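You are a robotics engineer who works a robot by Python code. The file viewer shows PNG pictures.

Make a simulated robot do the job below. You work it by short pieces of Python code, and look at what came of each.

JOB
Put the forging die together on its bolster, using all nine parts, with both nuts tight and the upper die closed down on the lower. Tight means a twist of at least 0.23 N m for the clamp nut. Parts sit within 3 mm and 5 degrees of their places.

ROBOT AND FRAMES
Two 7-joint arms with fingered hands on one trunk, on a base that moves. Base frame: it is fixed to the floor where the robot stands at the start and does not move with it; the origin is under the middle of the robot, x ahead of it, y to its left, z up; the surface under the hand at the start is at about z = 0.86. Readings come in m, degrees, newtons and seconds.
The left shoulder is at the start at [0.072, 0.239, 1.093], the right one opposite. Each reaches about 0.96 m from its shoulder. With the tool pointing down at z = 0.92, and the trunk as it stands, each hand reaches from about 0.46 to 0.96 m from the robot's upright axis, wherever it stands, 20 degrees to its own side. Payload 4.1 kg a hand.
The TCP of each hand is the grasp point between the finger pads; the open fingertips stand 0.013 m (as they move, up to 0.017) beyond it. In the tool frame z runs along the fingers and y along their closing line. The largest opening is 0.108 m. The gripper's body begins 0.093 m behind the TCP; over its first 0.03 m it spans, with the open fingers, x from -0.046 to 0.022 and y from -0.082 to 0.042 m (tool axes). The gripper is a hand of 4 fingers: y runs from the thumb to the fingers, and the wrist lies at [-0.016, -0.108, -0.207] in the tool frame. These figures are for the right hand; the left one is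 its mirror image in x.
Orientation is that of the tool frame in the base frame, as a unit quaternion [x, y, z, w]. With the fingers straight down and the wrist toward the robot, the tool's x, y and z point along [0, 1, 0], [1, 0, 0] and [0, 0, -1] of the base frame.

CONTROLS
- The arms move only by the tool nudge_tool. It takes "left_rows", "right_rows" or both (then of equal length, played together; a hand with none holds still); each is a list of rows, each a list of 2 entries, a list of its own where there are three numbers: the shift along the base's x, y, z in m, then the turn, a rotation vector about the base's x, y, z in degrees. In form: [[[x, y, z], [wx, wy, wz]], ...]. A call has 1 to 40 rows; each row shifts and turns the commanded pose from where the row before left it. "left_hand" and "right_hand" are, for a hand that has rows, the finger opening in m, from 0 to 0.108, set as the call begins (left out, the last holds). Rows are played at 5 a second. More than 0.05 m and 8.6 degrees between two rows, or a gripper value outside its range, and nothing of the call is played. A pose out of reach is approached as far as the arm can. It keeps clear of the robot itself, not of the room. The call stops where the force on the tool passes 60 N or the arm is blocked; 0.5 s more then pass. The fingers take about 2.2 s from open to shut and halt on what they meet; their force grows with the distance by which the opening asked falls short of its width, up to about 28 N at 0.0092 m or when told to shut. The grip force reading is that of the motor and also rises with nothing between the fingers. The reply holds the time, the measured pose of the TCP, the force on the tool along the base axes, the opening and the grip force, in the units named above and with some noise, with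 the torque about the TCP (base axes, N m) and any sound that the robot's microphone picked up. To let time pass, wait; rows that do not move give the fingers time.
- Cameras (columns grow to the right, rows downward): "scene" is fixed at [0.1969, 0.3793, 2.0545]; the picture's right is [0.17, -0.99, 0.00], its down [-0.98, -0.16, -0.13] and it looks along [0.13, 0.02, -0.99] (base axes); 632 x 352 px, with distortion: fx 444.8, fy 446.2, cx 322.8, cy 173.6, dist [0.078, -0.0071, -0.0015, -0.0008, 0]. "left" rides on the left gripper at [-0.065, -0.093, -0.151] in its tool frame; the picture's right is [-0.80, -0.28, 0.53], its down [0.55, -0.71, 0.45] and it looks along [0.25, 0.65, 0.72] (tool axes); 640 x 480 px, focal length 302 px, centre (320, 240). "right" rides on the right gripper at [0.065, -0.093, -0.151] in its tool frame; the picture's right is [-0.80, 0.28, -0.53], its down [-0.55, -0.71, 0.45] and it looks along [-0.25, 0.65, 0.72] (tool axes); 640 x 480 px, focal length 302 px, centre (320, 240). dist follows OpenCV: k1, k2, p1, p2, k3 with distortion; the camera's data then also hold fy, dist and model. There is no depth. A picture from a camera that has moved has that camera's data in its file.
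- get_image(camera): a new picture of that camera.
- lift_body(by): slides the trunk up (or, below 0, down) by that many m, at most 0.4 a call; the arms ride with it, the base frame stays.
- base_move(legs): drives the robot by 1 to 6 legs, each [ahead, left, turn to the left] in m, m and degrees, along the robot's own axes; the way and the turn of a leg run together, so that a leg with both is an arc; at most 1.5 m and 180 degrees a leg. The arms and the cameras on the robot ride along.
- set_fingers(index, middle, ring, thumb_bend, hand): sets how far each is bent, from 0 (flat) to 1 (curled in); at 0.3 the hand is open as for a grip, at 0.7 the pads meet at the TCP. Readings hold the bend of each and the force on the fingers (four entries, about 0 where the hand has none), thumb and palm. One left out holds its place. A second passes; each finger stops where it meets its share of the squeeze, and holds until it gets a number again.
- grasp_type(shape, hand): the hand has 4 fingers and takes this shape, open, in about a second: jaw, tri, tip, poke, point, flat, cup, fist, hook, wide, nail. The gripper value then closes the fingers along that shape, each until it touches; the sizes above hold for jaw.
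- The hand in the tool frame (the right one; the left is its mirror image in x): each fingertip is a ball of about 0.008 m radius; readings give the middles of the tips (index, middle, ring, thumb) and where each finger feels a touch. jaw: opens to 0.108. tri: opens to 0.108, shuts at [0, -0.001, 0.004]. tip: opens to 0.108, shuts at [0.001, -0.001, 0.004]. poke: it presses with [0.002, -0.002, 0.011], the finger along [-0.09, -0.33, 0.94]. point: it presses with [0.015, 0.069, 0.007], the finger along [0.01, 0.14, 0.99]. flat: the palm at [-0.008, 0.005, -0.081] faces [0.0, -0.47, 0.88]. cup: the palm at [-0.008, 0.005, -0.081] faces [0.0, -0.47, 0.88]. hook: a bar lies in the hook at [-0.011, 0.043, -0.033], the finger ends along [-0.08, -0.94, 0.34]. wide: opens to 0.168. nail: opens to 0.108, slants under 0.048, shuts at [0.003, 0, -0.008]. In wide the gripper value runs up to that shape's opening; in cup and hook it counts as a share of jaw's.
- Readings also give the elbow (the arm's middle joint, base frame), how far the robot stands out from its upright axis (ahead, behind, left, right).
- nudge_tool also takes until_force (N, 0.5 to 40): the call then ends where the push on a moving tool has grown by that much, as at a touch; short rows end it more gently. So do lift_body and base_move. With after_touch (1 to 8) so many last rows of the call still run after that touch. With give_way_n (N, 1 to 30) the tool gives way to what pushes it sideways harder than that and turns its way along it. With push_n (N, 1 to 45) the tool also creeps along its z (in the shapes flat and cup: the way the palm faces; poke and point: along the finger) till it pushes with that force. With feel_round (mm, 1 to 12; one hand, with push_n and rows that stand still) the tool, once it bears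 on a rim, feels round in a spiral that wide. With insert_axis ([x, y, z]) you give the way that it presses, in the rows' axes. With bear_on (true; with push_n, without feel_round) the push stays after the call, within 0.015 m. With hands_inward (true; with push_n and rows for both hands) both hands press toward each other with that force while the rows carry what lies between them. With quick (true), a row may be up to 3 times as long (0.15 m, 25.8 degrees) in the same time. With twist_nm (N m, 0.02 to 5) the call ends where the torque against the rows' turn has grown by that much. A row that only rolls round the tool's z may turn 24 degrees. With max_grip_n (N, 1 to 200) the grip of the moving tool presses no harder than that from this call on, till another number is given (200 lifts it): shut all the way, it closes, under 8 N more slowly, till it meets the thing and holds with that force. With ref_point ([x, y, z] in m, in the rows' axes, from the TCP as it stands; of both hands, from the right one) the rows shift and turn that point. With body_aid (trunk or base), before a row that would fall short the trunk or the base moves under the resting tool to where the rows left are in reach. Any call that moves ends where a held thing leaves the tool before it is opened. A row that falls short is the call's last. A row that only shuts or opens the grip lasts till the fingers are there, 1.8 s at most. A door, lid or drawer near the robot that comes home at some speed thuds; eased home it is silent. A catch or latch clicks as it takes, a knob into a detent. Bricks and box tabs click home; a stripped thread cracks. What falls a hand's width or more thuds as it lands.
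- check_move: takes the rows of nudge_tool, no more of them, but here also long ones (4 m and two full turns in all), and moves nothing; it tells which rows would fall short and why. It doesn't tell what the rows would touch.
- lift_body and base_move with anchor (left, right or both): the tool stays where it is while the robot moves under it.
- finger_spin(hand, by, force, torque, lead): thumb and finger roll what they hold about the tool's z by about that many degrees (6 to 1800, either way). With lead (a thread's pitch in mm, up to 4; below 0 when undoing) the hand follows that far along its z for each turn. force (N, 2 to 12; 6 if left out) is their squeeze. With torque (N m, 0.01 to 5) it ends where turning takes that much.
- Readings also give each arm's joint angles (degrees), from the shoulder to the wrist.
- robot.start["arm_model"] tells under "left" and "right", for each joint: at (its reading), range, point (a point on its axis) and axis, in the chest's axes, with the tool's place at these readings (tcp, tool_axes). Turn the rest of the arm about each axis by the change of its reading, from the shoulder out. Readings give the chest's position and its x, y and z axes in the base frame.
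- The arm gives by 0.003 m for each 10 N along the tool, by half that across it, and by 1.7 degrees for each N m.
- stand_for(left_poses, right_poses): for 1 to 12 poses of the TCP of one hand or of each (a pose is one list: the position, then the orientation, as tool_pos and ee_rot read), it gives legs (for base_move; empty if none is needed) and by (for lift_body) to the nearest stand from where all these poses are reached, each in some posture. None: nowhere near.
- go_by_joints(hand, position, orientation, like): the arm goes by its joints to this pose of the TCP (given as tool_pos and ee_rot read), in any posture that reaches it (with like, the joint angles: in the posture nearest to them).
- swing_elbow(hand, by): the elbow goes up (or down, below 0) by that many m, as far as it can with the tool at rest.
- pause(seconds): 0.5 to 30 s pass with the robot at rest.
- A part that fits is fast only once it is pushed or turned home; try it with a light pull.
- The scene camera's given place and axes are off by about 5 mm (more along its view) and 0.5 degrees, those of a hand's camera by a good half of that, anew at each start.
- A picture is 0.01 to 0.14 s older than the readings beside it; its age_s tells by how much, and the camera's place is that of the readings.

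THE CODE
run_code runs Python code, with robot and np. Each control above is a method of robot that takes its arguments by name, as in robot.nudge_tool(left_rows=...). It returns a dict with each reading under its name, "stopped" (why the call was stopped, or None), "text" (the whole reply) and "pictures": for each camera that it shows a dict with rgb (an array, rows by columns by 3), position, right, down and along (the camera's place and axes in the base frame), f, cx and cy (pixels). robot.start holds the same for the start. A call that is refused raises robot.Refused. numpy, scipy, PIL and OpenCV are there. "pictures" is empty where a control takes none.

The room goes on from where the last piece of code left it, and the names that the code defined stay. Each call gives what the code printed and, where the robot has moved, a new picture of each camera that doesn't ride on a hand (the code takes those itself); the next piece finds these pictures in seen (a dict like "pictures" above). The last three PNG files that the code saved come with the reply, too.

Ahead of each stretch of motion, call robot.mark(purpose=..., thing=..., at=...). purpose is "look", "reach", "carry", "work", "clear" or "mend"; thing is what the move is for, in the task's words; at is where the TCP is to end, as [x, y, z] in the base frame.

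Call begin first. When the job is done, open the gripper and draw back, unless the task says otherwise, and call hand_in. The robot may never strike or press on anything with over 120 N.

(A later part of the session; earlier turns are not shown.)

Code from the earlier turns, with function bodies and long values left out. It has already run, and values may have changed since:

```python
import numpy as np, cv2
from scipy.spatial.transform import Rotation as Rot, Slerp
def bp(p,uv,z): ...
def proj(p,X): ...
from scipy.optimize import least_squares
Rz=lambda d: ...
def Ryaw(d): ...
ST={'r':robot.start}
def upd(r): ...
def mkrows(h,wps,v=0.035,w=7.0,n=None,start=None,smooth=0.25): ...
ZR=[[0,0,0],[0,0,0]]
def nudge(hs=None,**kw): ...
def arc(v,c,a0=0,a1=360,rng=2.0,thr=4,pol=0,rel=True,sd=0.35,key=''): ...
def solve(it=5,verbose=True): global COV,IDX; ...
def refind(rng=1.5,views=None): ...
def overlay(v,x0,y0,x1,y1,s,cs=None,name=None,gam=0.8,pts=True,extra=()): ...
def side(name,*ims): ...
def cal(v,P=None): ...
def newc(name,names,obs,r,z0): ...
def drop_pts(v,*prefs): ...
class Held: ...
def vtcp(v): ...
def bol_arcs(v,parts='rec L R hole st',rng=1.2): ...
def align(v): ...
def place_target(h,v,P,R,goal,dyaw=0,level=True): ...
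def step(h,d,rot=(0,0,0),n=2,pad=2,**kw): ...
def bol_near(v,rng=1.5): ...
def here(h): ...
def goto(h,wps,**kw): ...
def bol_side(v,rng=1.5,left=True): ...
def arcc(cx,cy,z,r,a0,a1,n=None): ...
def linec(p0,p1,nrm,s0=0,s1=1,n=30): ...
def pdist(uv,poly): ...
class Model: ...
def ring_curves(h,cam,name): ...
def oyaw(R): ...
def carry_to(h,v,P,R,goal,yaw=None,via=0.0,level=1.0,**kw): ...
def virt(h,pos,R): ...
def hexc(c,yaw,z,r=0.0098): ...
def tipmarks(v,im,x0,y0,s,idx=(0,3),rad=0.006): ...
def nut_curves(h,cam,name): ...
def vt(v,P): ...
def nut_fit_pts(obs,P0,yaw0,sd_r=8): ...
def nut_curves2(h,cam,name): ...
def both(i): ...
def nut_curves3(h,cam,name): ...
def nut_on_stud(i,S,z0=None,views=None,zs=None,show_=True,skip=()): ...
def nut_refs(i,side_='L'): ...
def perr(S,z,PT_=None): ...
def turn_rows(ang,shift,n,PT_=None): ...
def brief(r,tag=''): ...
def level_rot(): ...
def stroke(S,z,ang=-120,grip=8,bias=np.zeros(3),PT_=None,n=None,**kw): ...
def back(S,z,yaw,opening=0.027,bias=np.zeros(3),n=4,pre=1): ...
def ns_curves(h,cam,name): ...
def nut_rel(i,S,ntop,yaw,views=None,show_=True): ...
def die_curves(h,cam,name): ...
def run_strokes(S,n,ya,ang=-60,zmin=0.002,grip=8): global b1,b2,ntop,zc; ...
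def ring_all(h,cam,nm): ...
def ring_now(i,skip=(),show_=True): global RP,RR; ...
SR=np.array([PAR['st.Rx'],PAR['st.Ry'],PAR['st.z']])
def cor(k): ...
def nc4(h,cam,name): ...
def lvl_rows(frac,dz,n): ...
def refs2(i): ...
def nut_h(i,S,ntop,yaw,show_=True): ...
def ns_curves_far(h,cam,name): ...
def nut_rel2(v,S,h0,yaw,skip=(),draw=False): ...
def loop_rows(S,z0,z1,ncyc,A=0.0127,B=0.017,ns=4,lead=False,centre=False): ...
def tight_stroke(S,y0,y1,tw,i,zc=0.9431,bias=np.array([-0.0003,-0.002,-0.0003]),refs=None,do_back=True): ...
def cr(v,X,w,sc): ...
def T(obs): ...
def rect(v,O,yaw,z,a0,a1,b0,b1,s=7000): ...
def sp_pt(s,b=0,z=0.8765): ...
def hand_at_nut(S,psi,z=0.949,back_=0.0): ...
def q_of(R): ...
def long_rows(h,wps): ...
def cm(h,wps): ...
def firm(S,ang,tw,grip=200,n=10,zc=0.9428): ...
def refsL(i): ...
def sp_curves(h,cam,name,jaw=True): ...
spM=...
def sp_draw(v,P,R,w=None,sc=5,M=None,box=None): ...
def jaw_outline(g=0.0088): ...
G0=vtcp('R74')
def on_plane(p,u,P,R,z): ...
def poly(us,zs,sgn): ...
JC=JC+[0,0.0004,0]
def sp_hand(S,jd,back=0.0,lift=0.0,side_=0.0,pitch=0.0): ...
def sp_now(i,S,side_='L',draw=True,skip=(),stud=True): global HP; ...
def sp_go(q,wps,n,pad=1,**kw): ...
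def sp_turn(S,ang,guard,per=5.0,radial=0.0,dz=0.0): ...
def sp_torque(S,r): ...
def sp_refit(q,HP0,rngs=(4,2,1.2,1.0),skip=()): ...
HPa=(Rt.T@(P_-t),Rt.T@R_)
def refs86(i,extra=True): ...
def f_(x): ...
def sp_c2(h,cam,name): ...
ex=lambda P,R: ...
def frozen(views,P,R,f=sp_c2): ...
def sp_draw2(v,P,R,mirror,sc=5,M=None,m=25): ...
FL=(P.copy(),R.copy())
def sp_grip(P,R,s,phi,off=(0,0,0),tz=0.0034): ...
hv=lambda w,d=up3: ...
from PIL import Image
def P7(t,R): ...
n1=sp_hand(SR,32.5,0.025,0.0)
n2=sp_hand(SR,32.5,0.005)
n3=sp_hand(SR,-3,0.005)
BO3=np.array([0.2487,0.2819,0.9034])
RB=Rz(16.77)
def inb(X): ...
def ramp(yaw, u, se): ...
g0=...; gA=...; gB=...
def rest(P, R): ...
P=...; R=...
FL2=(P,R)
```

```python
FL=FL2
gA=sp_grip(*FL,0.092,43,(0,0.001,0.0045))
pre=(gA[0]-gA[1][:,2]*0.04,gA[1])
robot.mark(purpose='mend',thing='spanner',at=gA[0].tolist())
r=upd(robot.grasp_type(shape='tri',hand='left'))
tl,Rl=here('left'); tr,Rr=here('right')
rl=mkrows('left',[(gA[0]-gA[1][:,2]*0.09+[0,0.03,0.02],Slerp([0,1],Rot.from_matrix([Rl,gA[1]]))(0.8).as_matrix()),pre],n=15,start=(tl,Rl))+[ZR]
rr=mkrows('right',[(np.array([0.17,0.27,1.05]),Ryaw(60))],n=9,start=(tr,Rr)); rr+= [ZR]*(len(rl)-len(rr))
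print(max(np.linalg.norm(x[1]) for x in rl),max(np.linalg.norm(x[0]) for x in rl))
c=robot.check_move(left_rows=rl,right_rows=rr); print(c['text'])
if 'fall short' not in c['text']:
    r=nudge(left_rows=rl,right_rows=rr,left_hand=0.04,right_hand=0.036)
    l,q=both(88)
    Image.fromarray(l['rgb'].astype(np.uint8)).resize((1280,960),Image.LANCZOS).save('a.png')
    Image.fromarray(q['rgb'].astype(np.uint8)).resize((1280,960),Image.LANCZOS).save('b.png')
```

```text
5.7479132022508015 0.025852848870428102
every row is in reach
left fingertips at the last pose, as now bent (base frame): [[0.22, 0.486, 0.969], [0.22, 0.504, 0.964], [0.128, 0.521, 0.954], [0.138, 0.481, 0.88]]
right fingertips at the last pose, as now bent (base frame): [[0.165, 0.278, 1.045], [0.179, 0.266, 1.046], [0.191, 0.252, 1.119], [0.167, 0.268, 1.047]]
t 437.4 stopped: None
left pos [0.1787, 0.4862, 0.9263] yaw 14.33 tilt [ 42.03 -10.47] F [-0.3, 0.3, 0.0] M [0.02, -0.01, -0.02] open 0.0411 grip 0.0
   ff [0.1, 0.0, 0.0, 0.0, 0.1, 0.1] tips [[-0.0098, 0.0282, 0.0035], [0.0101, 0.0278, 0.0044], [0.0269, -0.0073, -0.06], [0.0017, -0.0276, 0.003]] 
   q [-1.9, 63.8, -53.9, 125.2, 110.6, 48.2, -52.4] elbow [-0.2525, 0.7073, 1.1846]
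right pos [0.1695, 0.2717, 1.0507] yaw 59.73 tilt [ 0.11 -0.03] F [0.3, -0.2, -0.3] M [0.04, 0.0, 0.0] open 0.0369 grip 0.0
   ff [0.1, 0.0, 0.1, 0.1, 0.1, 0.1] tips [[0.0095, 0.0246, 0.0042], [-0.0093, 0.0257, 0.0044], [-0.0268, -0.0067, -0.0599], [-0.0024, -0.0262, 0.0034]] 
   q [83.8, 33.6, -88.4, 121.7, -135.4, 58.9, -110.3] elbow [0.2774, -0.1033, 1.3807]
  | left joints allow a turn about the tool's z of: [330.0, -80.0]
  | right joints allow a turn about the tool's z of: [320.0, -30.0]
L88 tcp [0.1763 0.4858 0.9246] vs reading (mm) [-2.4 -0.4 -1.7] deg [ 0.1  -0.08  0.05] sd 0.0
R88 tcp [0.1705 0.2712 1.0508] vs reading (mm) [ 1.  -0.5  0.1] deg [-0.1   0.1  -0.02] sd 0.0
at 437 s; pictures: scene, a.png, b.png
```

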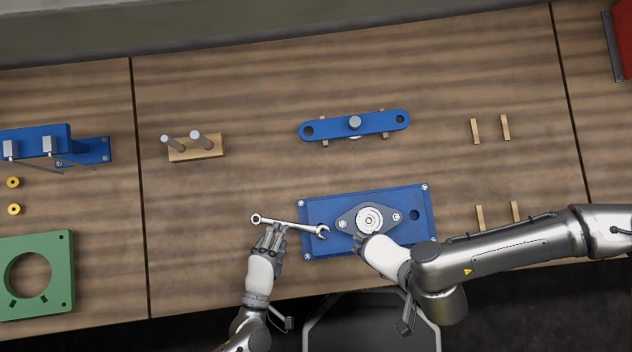

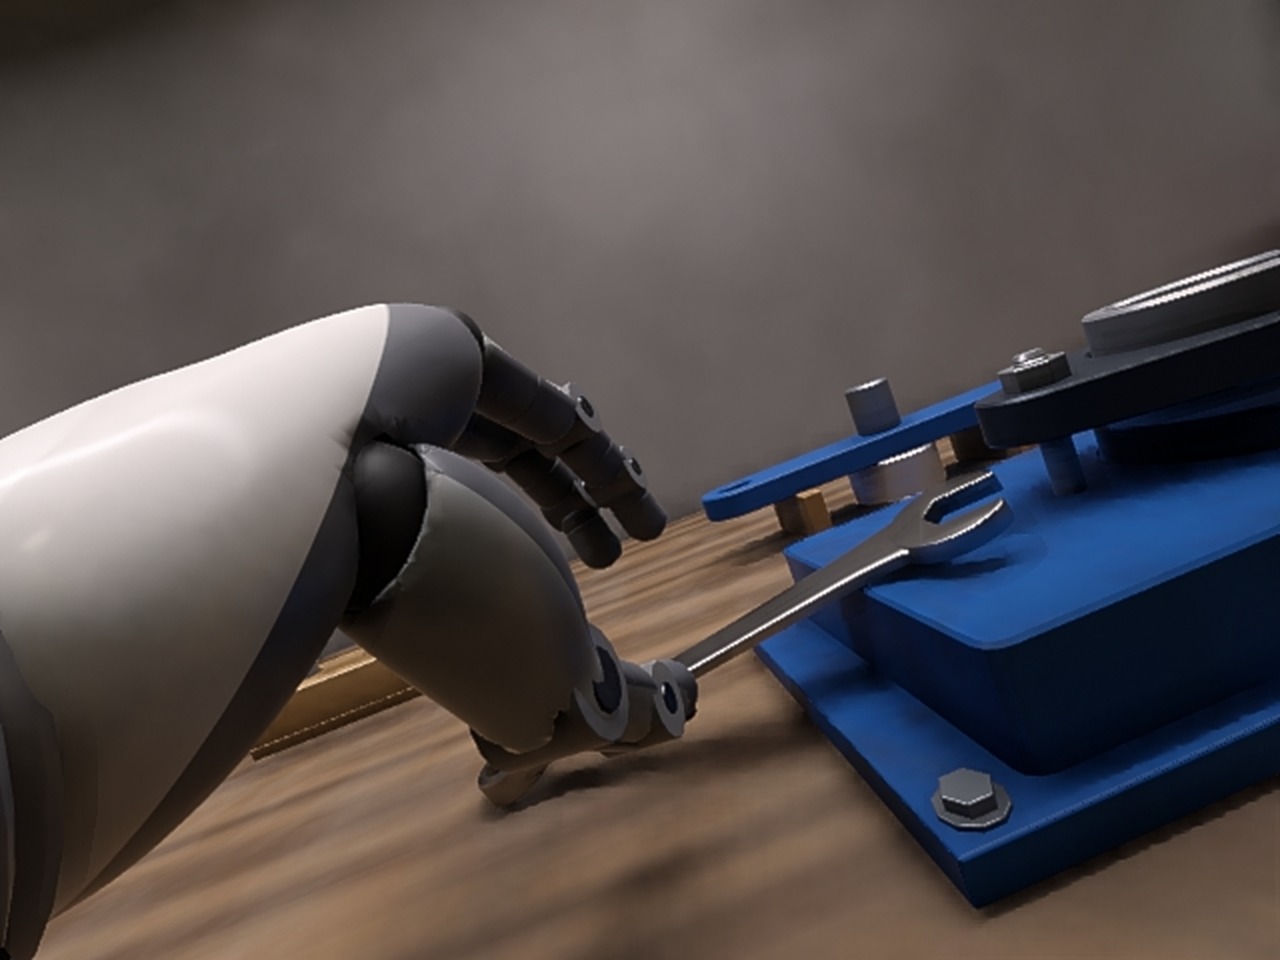

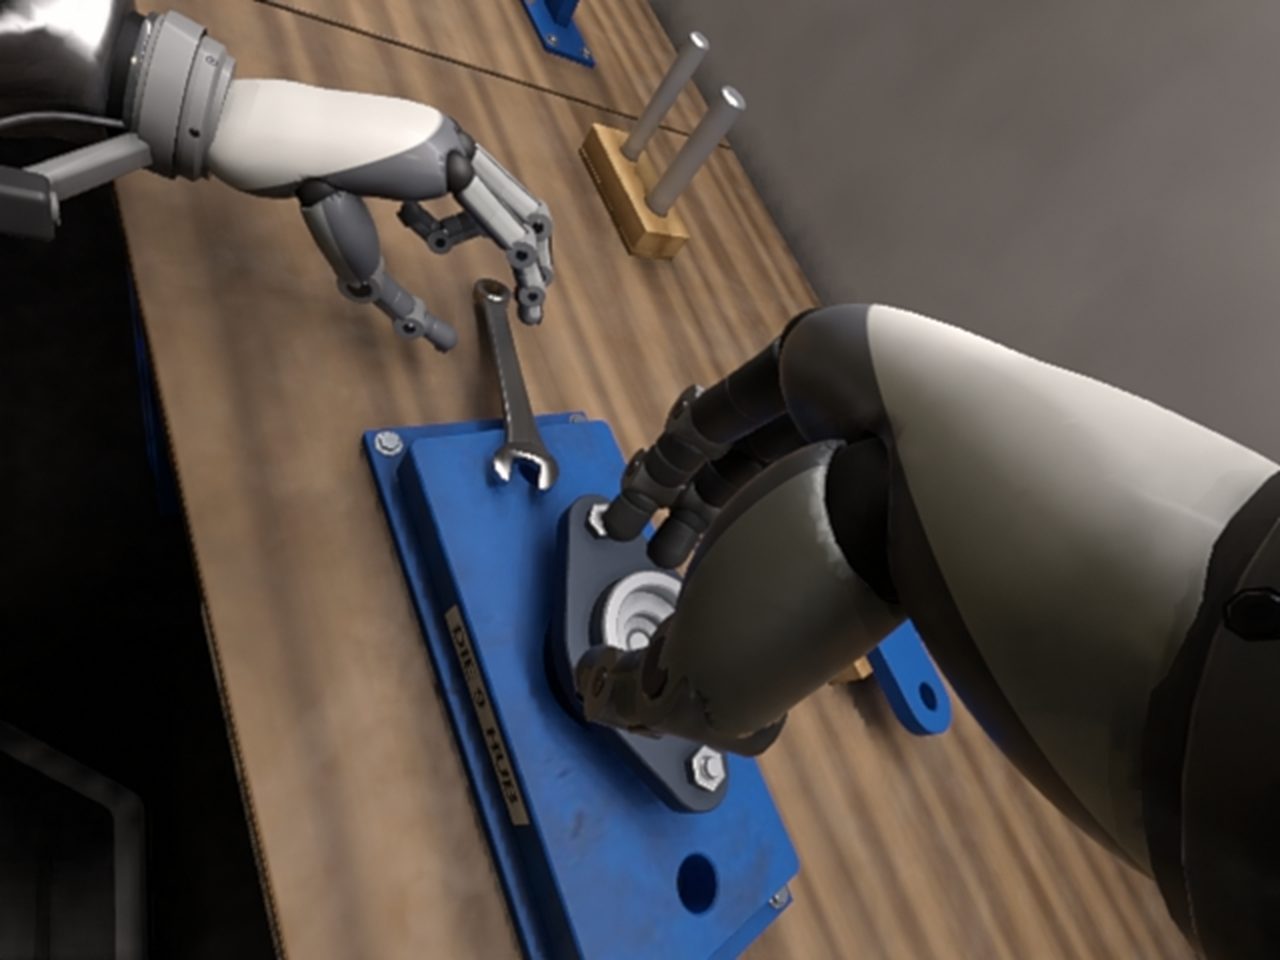

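```python
bol_arcs('R88','R',1.5); arc('R88','up.hR',0,360,2); arc('R88','st.R',-90,90,2.5,pol=-1); arc('R88','pB.top',0,360,2.5,pol=-1); arc('R88','pS.top',0,360,2.5,pol=-1)
arc('L88','up.knob',0,360,2)
solve(2,verbose=False); refind(1.2,['R88','L88']); solve(1,verbose=8)
def sp_wire(v,P,R,mirror,sc=5,m=25,s0=-0.02,s1=0.205):
    p=cal(v); u=proj(p,np.array([P+R@[s0,0,0],P+R@[s1,0,0]])); lo=np.maximum(0,u.min(0)-m).astype(int); hi=np.minimum([640,480],u.max(0)+m).astype(int)
    im=overlay(v,lo[0],lo[1],hi[0],hi[1],sc,[],gam=0.7,pts=False); im=np.ascontiguousarray(im); h=spM.shape; w=lambda s:h['w']+h['dw']*(s-0.08)/0.06
    a=np.radians(np.arange(0,361,10))
    L=[jaw_outline()*[1,-1 if mirror else 1,1]]+[np.array([[s,sg*w(s),z] for s in (0.02,0.15)]) for sg in (1,-1) for z in (-0.0026,-0.0076)]+[np.c_[h['ro']*np.cos(a),h['ro']*np.sin(a),0*a+z] for z in (0,-0.010)]
    for k,X in enumerate(L):
        q_=((proj(p,P+X@R.T)-lo+.5)*sc).astype(np.int32); cv2.polylines(im,[q_],False,(0,255,255) if k in (0,1,3,5) else (255,120,0),1)
    return im
side('a.png',sp_wire('L88',*FL,True,5)); side('b.png',sp_wire('R88',*FL,True,8))
print(vtcp('L88')[0],here('left')[0],pre[0])
```

```text
R86/st.R:0.14(8) R88/bo.pRi:0.22(27) R88/bo.pR:0.20(16) R88/up.hR:0.20(29) R88/st.R:0.20(10) R88/pB.top:0.45(30) R88/pS.top:0.65(20) L88/up.knob:0.31(48)
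[0.1776 0.4859 0.9257] [0.1776 0.486  0.9255] [0.177  0.4864 0.9259]
at 437 s; pictures: a.png, b.png
```

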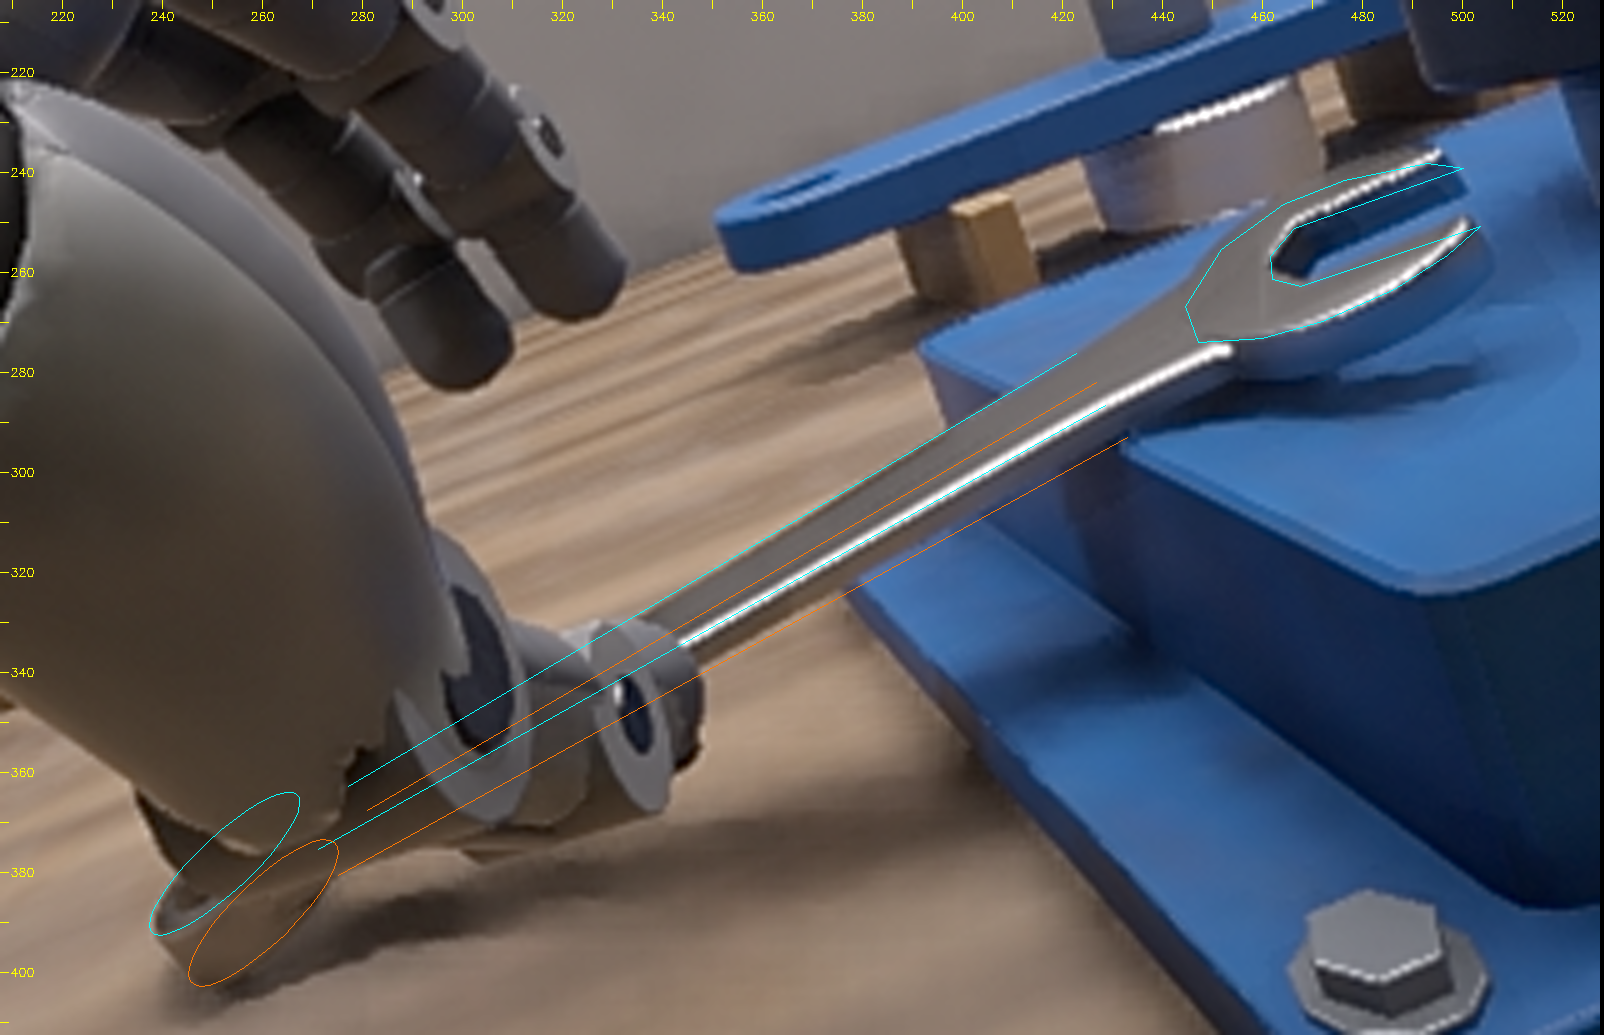

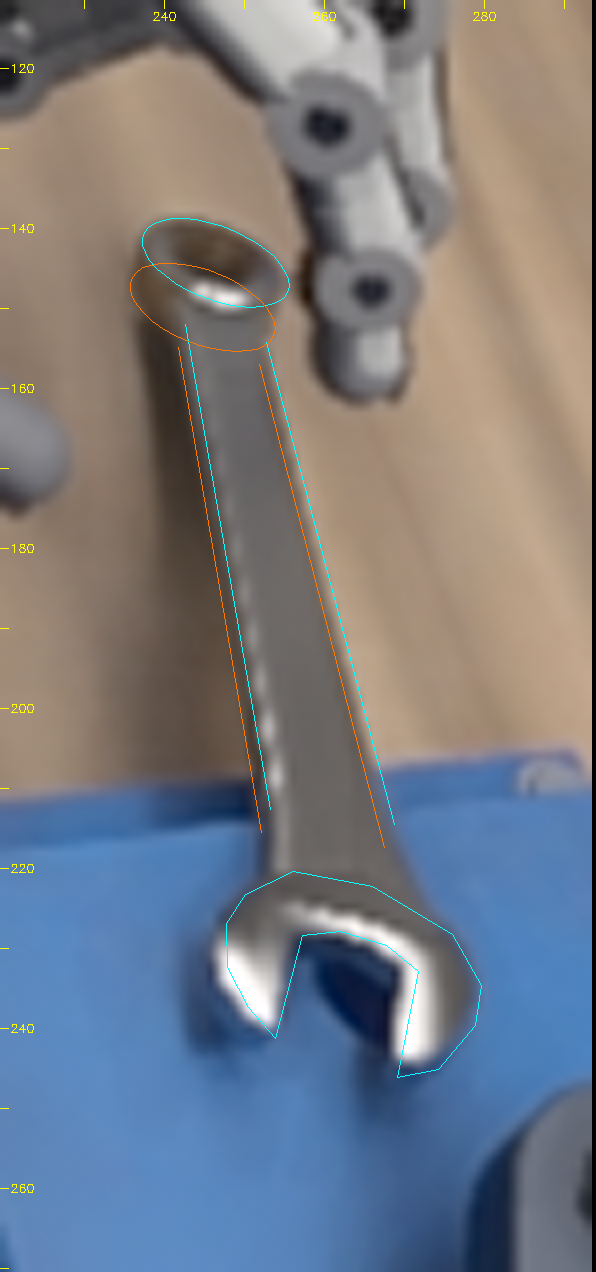

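```python
r=goto('left',[gA],n=6,pad=1,until_force=8)
l,q=both(89)
side('a.png',sp_wire('L89',*FL,True,4),sp_wire('R89',*FL,True,6))
t,Rt=vtcp('L89'); print('handle centre in tool',(Rt.T@(FL[0]+FL[1]@[0.092,0,-0.0051]-t)*1e3).round(1))
print('tips in spanner frame',[((FL[1].T@(t+Rt@x-FL[0])+[0,0,0.0051])*1e3).round(1) for x in np.array(ST['r']['left_fingertips'])])
```

```text
t 439.4 stopped: None
left pos [0.2057, 0.4776, 0.9019] yaw 14.64 tilt [ 42.27 -10.91] F [-0.4, 0.6, -0.1] M [0.03, -0.03, 0.03] open 0.0411 grip 0.0
   ff [0.0, 0.0, 0.1, 0.1, 0.0, 0.0] tips [[-0.0098, 0.0282, 0.0035], [0.0101, 0.0278, 0.0044], [0.0269, -0.0073, -0.06], [0.0017, -0.0276, 0.003]] 
   q [1.0, 58.7, -54.5, 118.9, 109.4, 46.1, -51.2] elbow [-0.2318, 0.6929, 1.1532]
  | left joints allow a turn about the tool's z of: [340.0, -80.0]
   miss mm [-1.2 -1.2  1.2]
L89 tcp [0.2048 0.4783 0.9002] vs reading (mm) [-0.9  0.7 -1.7] deg [ 0.14 -0.02  0.2 ] sd 0.0
R89 tcp [0.1704 0.2711 1.0508] vs reading (mm) [ 1.  -0.6  0.1] deg [-0.1   0.1  -0.02] sd 0.0
handle centre in tool [ 1.5 -5.2  7.5]
tips in spanner frame [array([103.2,  21.6,  25.8]), array([83.3, 22. , 24.8]), array([ 66.4, -47.7,  47.7]), array([ 91.9, -19.4, -12.1])]
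at 439 s; pictures: scene, a.png
```

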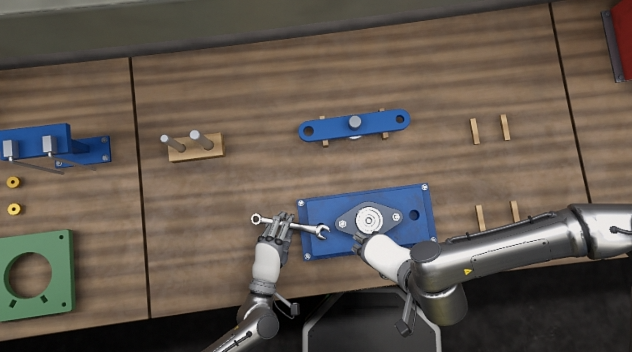

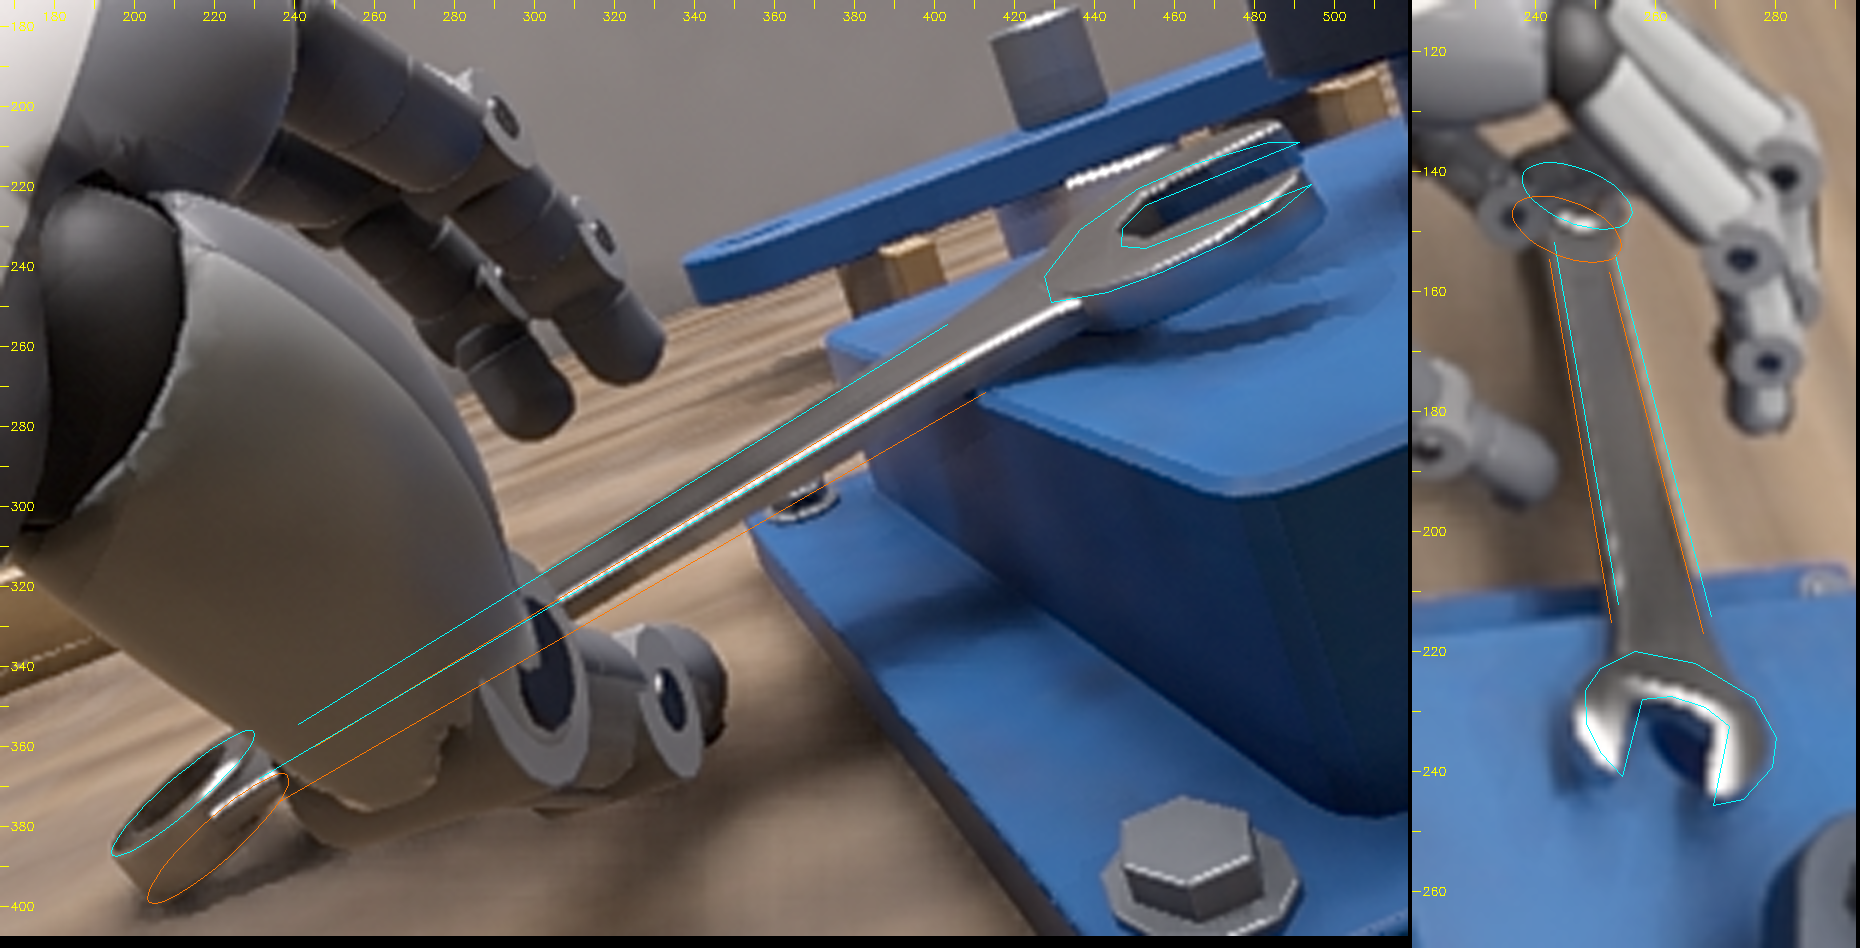

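```python
r=nudge(left_rows=[[(Rt[:,2]*0.0022).tolist(),[0,0,0]]]+[ZR]*6,left_hand=0.0,max_grip_n=16)
l,q=both(90)
side('a.png',sp_wire('L90',*FL,True,4),sp_wire('R90',*FL,True,6))
```

```text
t 441.3 stopped: None
left pos [0.2091, 0.4784, 0.8988] yaw 14.64 tilt [ 42.27 -10.91] F [0.2, 0.0, 1.0] M [0.02, 0.0, -0.03] open 0.0103 grip 16.0
   ff [2.0, 0.4, 0.0, 0.1, 1.3, 0.1] tips [[-0.0096, 0.0055, 0.0041], [0.0102, 0.0059, 0.0029], [0.0269, -0.0073, -0.06], [0.0004, -0.0186, 0.0016]] 
   q [1.3, 58.4, -54.5, 118.3, 109.4, 45.9, -51.0] elbow [-0.2348, 0.6944, 1.1537]
  | left_touch: [[-0.0106, 0.0011, 0.0076], [0.0093, 0.0003, 0.0066], -, [-0.0002, -0.0111, -0.0014]]
  | left joints allow a turn about the tool's z of: [340.0, -80.0]
L90 tcp [0.2074 0.4777 0.8972] vs reading (mm) [-1.7 -0.7 -1.6] deg [ 0.11 -0.04  0.18] sd 0.0
R90 tcp [0.1704 0.2712 1.0508] vs reading (mm) [ 1.  -0.5  0.2] deg [-0.1   0.1  -0.02] sd 0.0
at 441 s; pictures: scene, a.png
```

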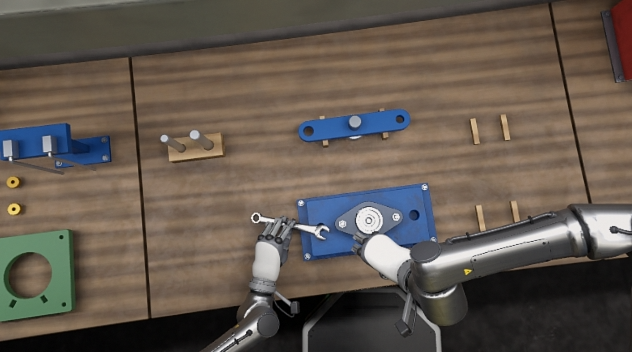

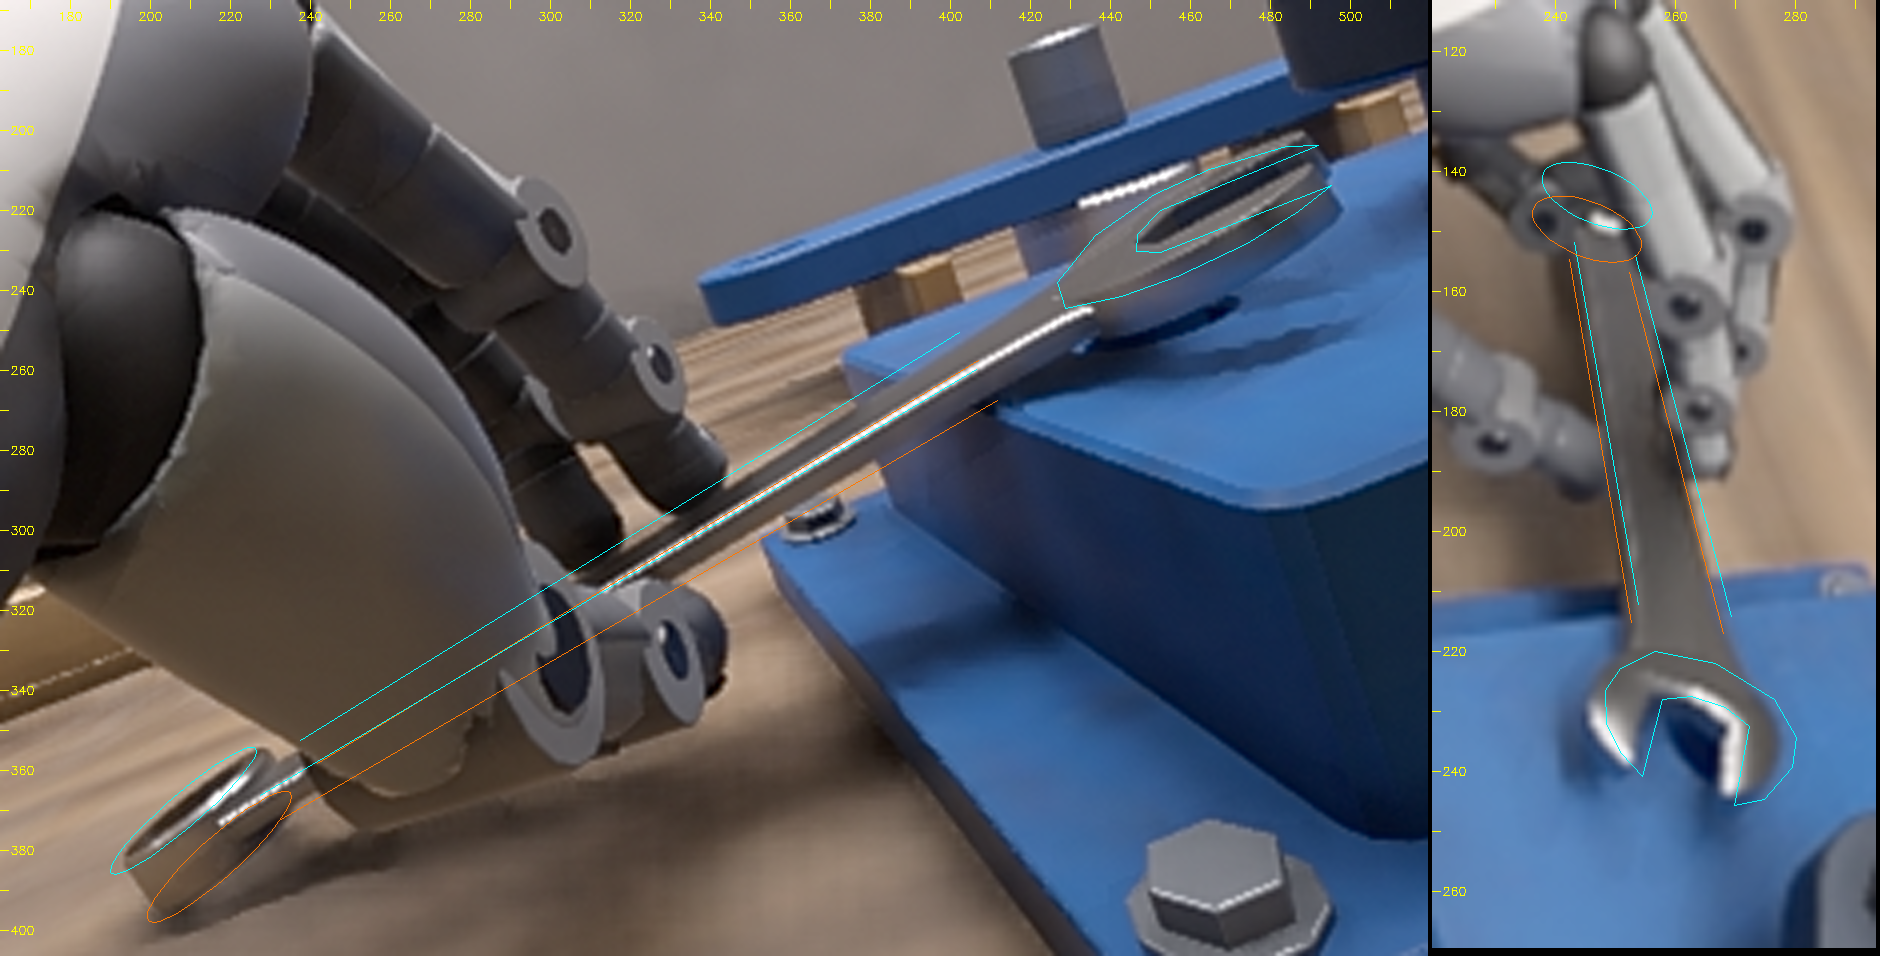

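```python
r=nudge(left_rows=[[[0,0,0.0015],[0,0,0]]]*2+[ZR]*3,left_hand=0.0,max_grip_n=22)
l,q=both(91)
side('a.png',sp_wire('L91',*FL,True,4),sp_wire('R91',*FL,True,6)); print(r['left_bend'])
```

```text
t 442.8 stopped: None
left pos [0.2086, 0.4791, 0.9036] yaw 14.57 tilt [ 42.22 -10.85] F [-0.2, 0.2, 0.9] M [-0.04, 0.01, 0.01] open 0.0023 grip 22.2
   ff [11.3, 8.9, 0.1, 0.0, 20.1, 0.0] tips [[-0.012, 0.0017, 0.0032], [0.0088, 0.0029, 0.0026], [0.0266, -0.0038, -0.0707], [-0.0003, -0.013, 0.0025]] 
   q [1.4, 58.8, -54.3, 119.0, 110.0, 46.0, -51.5] elbow [-0.2351, 0.6949, 1.1542]
  | left_touch: [[-0.0124, -0.0025, 0.0036], [0.0083, -0.0015, 0.0032], -, [-0.001, -0.0079, 0.002]]
  | left joints allow a turn about the tool's z of: [340.0, -80.0]
L91 tcp [0.2078 0.4775 0.902 ] vs reading (mm) [-0.8 -1.6 -1.6] deg [ 0.27 -0.08  0.13] sd 0.0
R91 tcp [0.1704 0.271  1.0508] vs reading (mm) [ 0.9 -0.6  0.1] deg [-0.1   0.1  -0.02] sd 0.0
[0.71, 0.71, 1.0, 0.64]
at 443 s; pictures: scene, a.png
```

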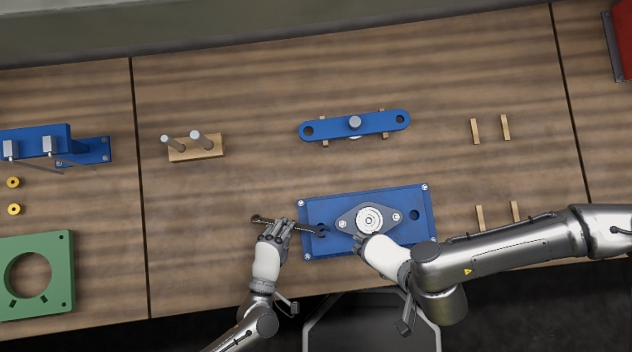

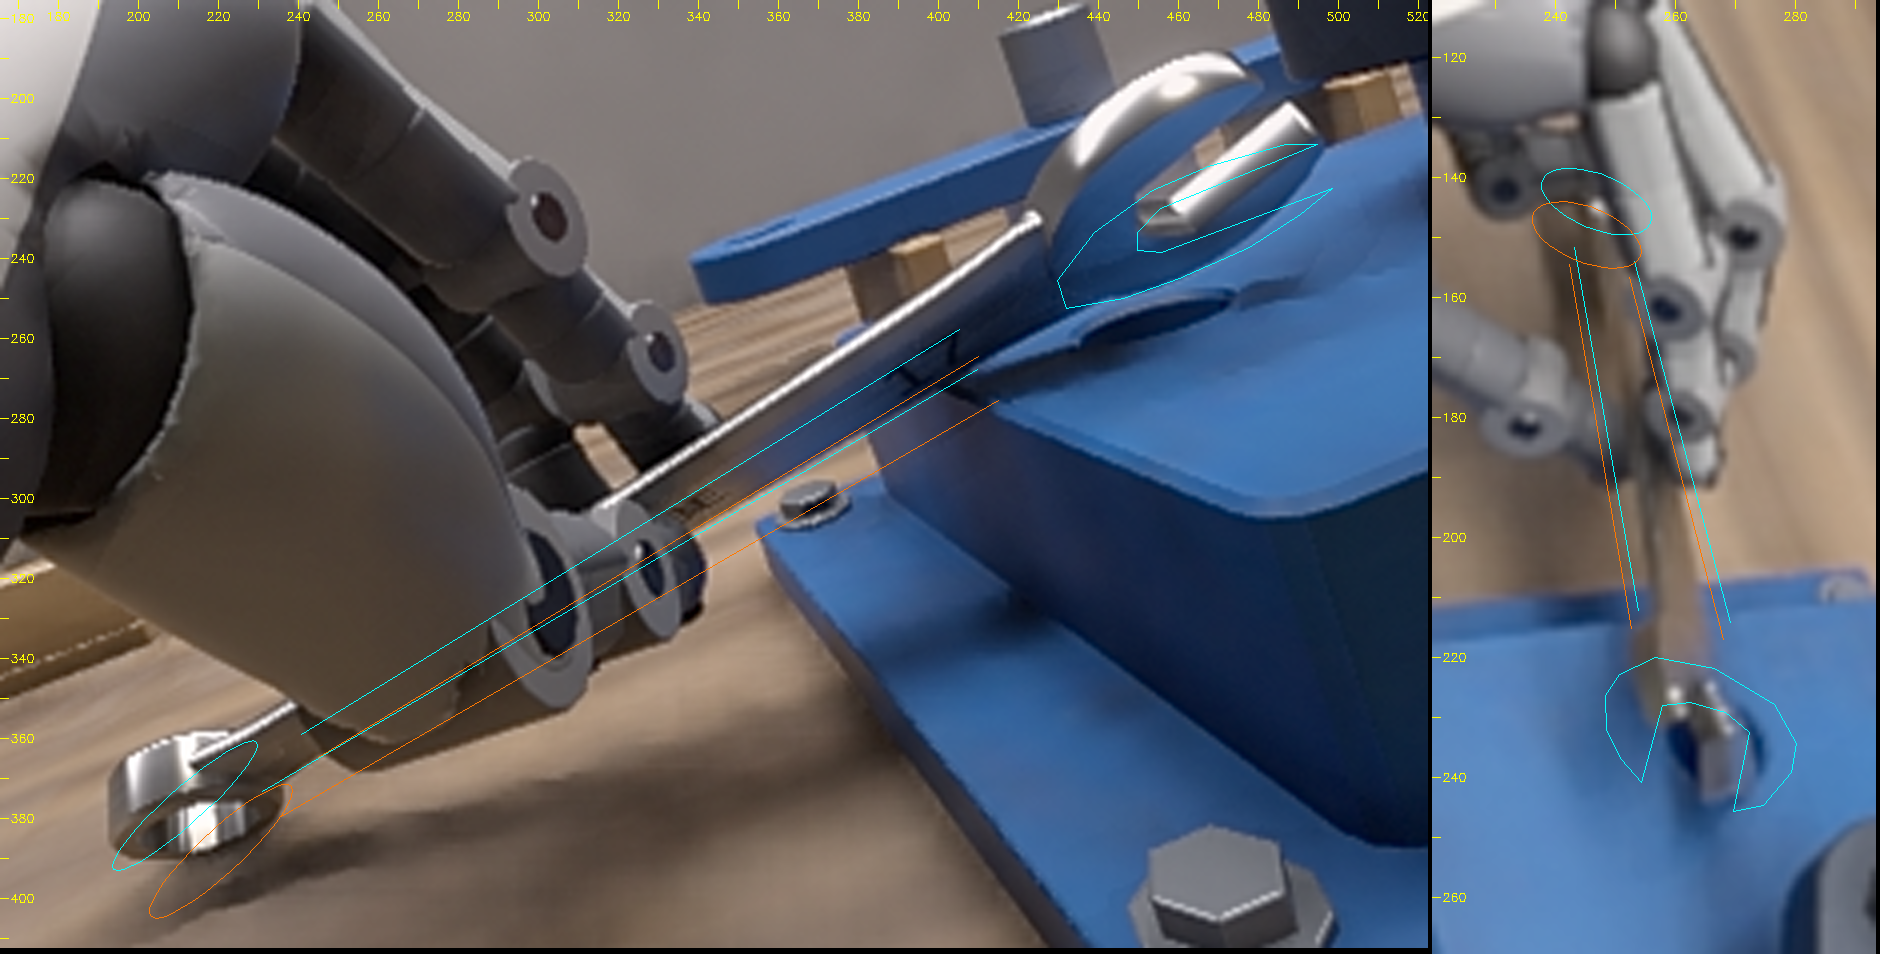

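```python
t,Rt=vtcp('L91')
Rh=np.array([[-1,0,0],[0,0,-1],[0,-1,0.]]).T
Rh=Rot.from_euler('z',3,degrees=True).as_matrix()@Rh
R0=Rt@Rh; P0=t+Rt@np.array([0.001,-0.0048,0.004])-R0@[0.092,0,-0.0051]
side('a.png',sp_wire('L91',P0,R0,False,4),sp_wire('R91',P0,R0,False,6))
```

```text
at 443 s; pictures: a.png
```

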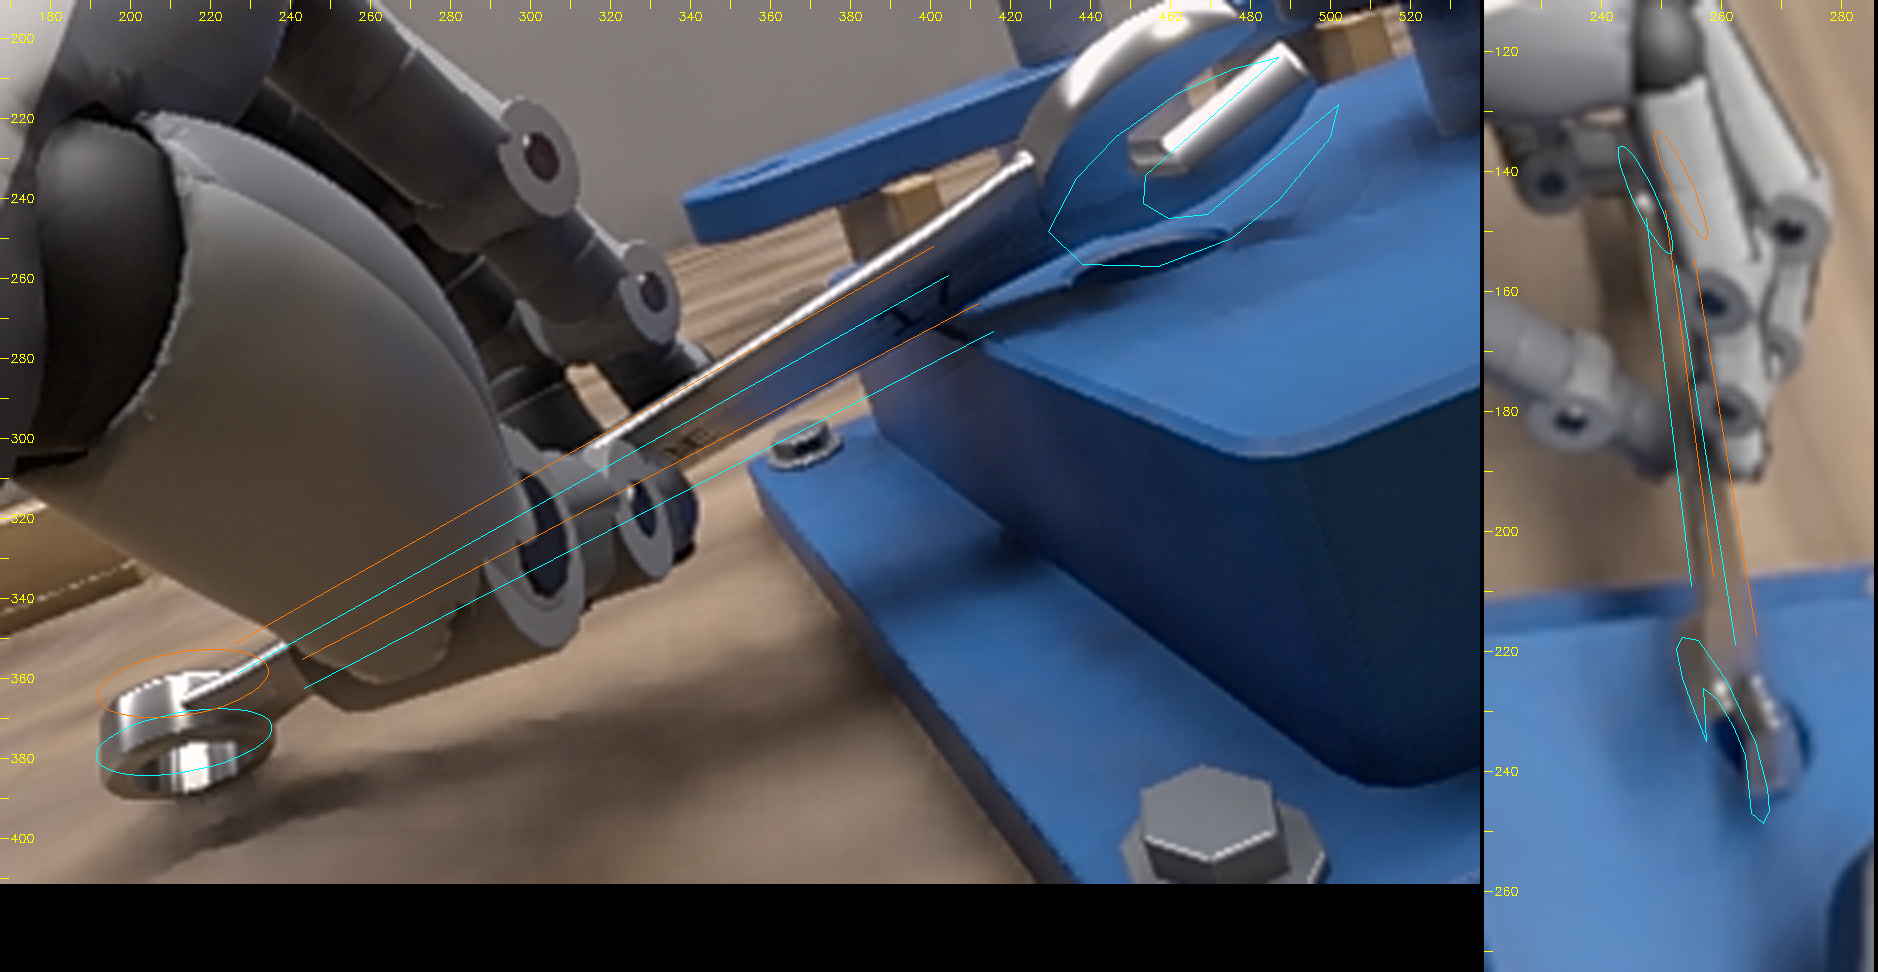

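```python
JO=jaw_outline()
obs=[('L91',np.array([0,0,0.]),(214.5,381)),('L91',JO[0],None),('L91',JO[5],None),('R91',JO[0],None),('R91',JO[5],None)]
for v,X,_ in obs: print(v,proj(cal(v),P0+R0@X).round(1))
def ptfit(obs,P0,R0,sdp=0.003,sdr=(3,5,5),extra=None):
    def res(x):
        R=R0@Rot.from_rotvec(x[3:]).as_matrix(); c=np.array([0.092,0,-0.0051]); P=P0+R0@c+x[:3]-R@c
        o=[(proj(cal(v),P+R@X)-u)/1.0 for v,X,u in obs]
        return np.concatenate(o+[x[:3]/sdp,np.degrees(x[3:])/np.array(sdr)]+([extra(P,R)] if extra else []))
    s=least_squares(res,np.zeros(6),x_scale=[1e-3]*3+[1e-2]*3); x=s.x; R=R0@Rot.from_rotvec(x[3:]).as_matrix(); c=np.array([0.092,0,-0.0051]); print(res(x).round(1))
    return P0+R0@c+x[:3]-R@c,R
a,b=[proj(cal('L91'),P0+R0@JO[k]) for k in (0,5)]; up_,lo_=(0,5) if a[1]<b[1] else (5,0)
obs=[('L91',np.array([0,0,0.]),(214.5,381)),('L91',JO[up_],(482,197)),('L91',JO[lo_],(496,209.5)),('R91',JO[lo_],(267,244))]
P,R=ptfit(obs,P0,R0,extra=lambda P,R:np.array([((Rt.T@(P+R@[0.092,0,-0.0051]-t))[1]+0.0048)/0.0005]))
side('a.png',sp_wire('L91',P,R,False,4),sp_wire('R91',P,R,False,6))
HL=(Rt.T@(P-t),Rt.T@R); print('centre in tool',((HL[0]+HL[1]@[0.092,0,-0.0051])*1e3).round(1),HL[1])
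```

```text
L91 [214.  376.3]
L91 [487.2 204.8]
L91 [502.1 216.7]
R91 [257.6 235.2]
R91 [265.  247.1]
[-0.1  0.  -0.7  0.5  0.6 -0.5  0.   0.5 -0.3  0.1  0.2  0.2  0.4  0.2  0. ]
centre in tool [ 1.2 -4.8  2.8] [[-0.9997  0.0143  0.0177]
 [-0.0178 -0.0105 -0.9998]
 [-0.0141 -0.9998  0.0107]]
at 443 s; pictures: a.png
```

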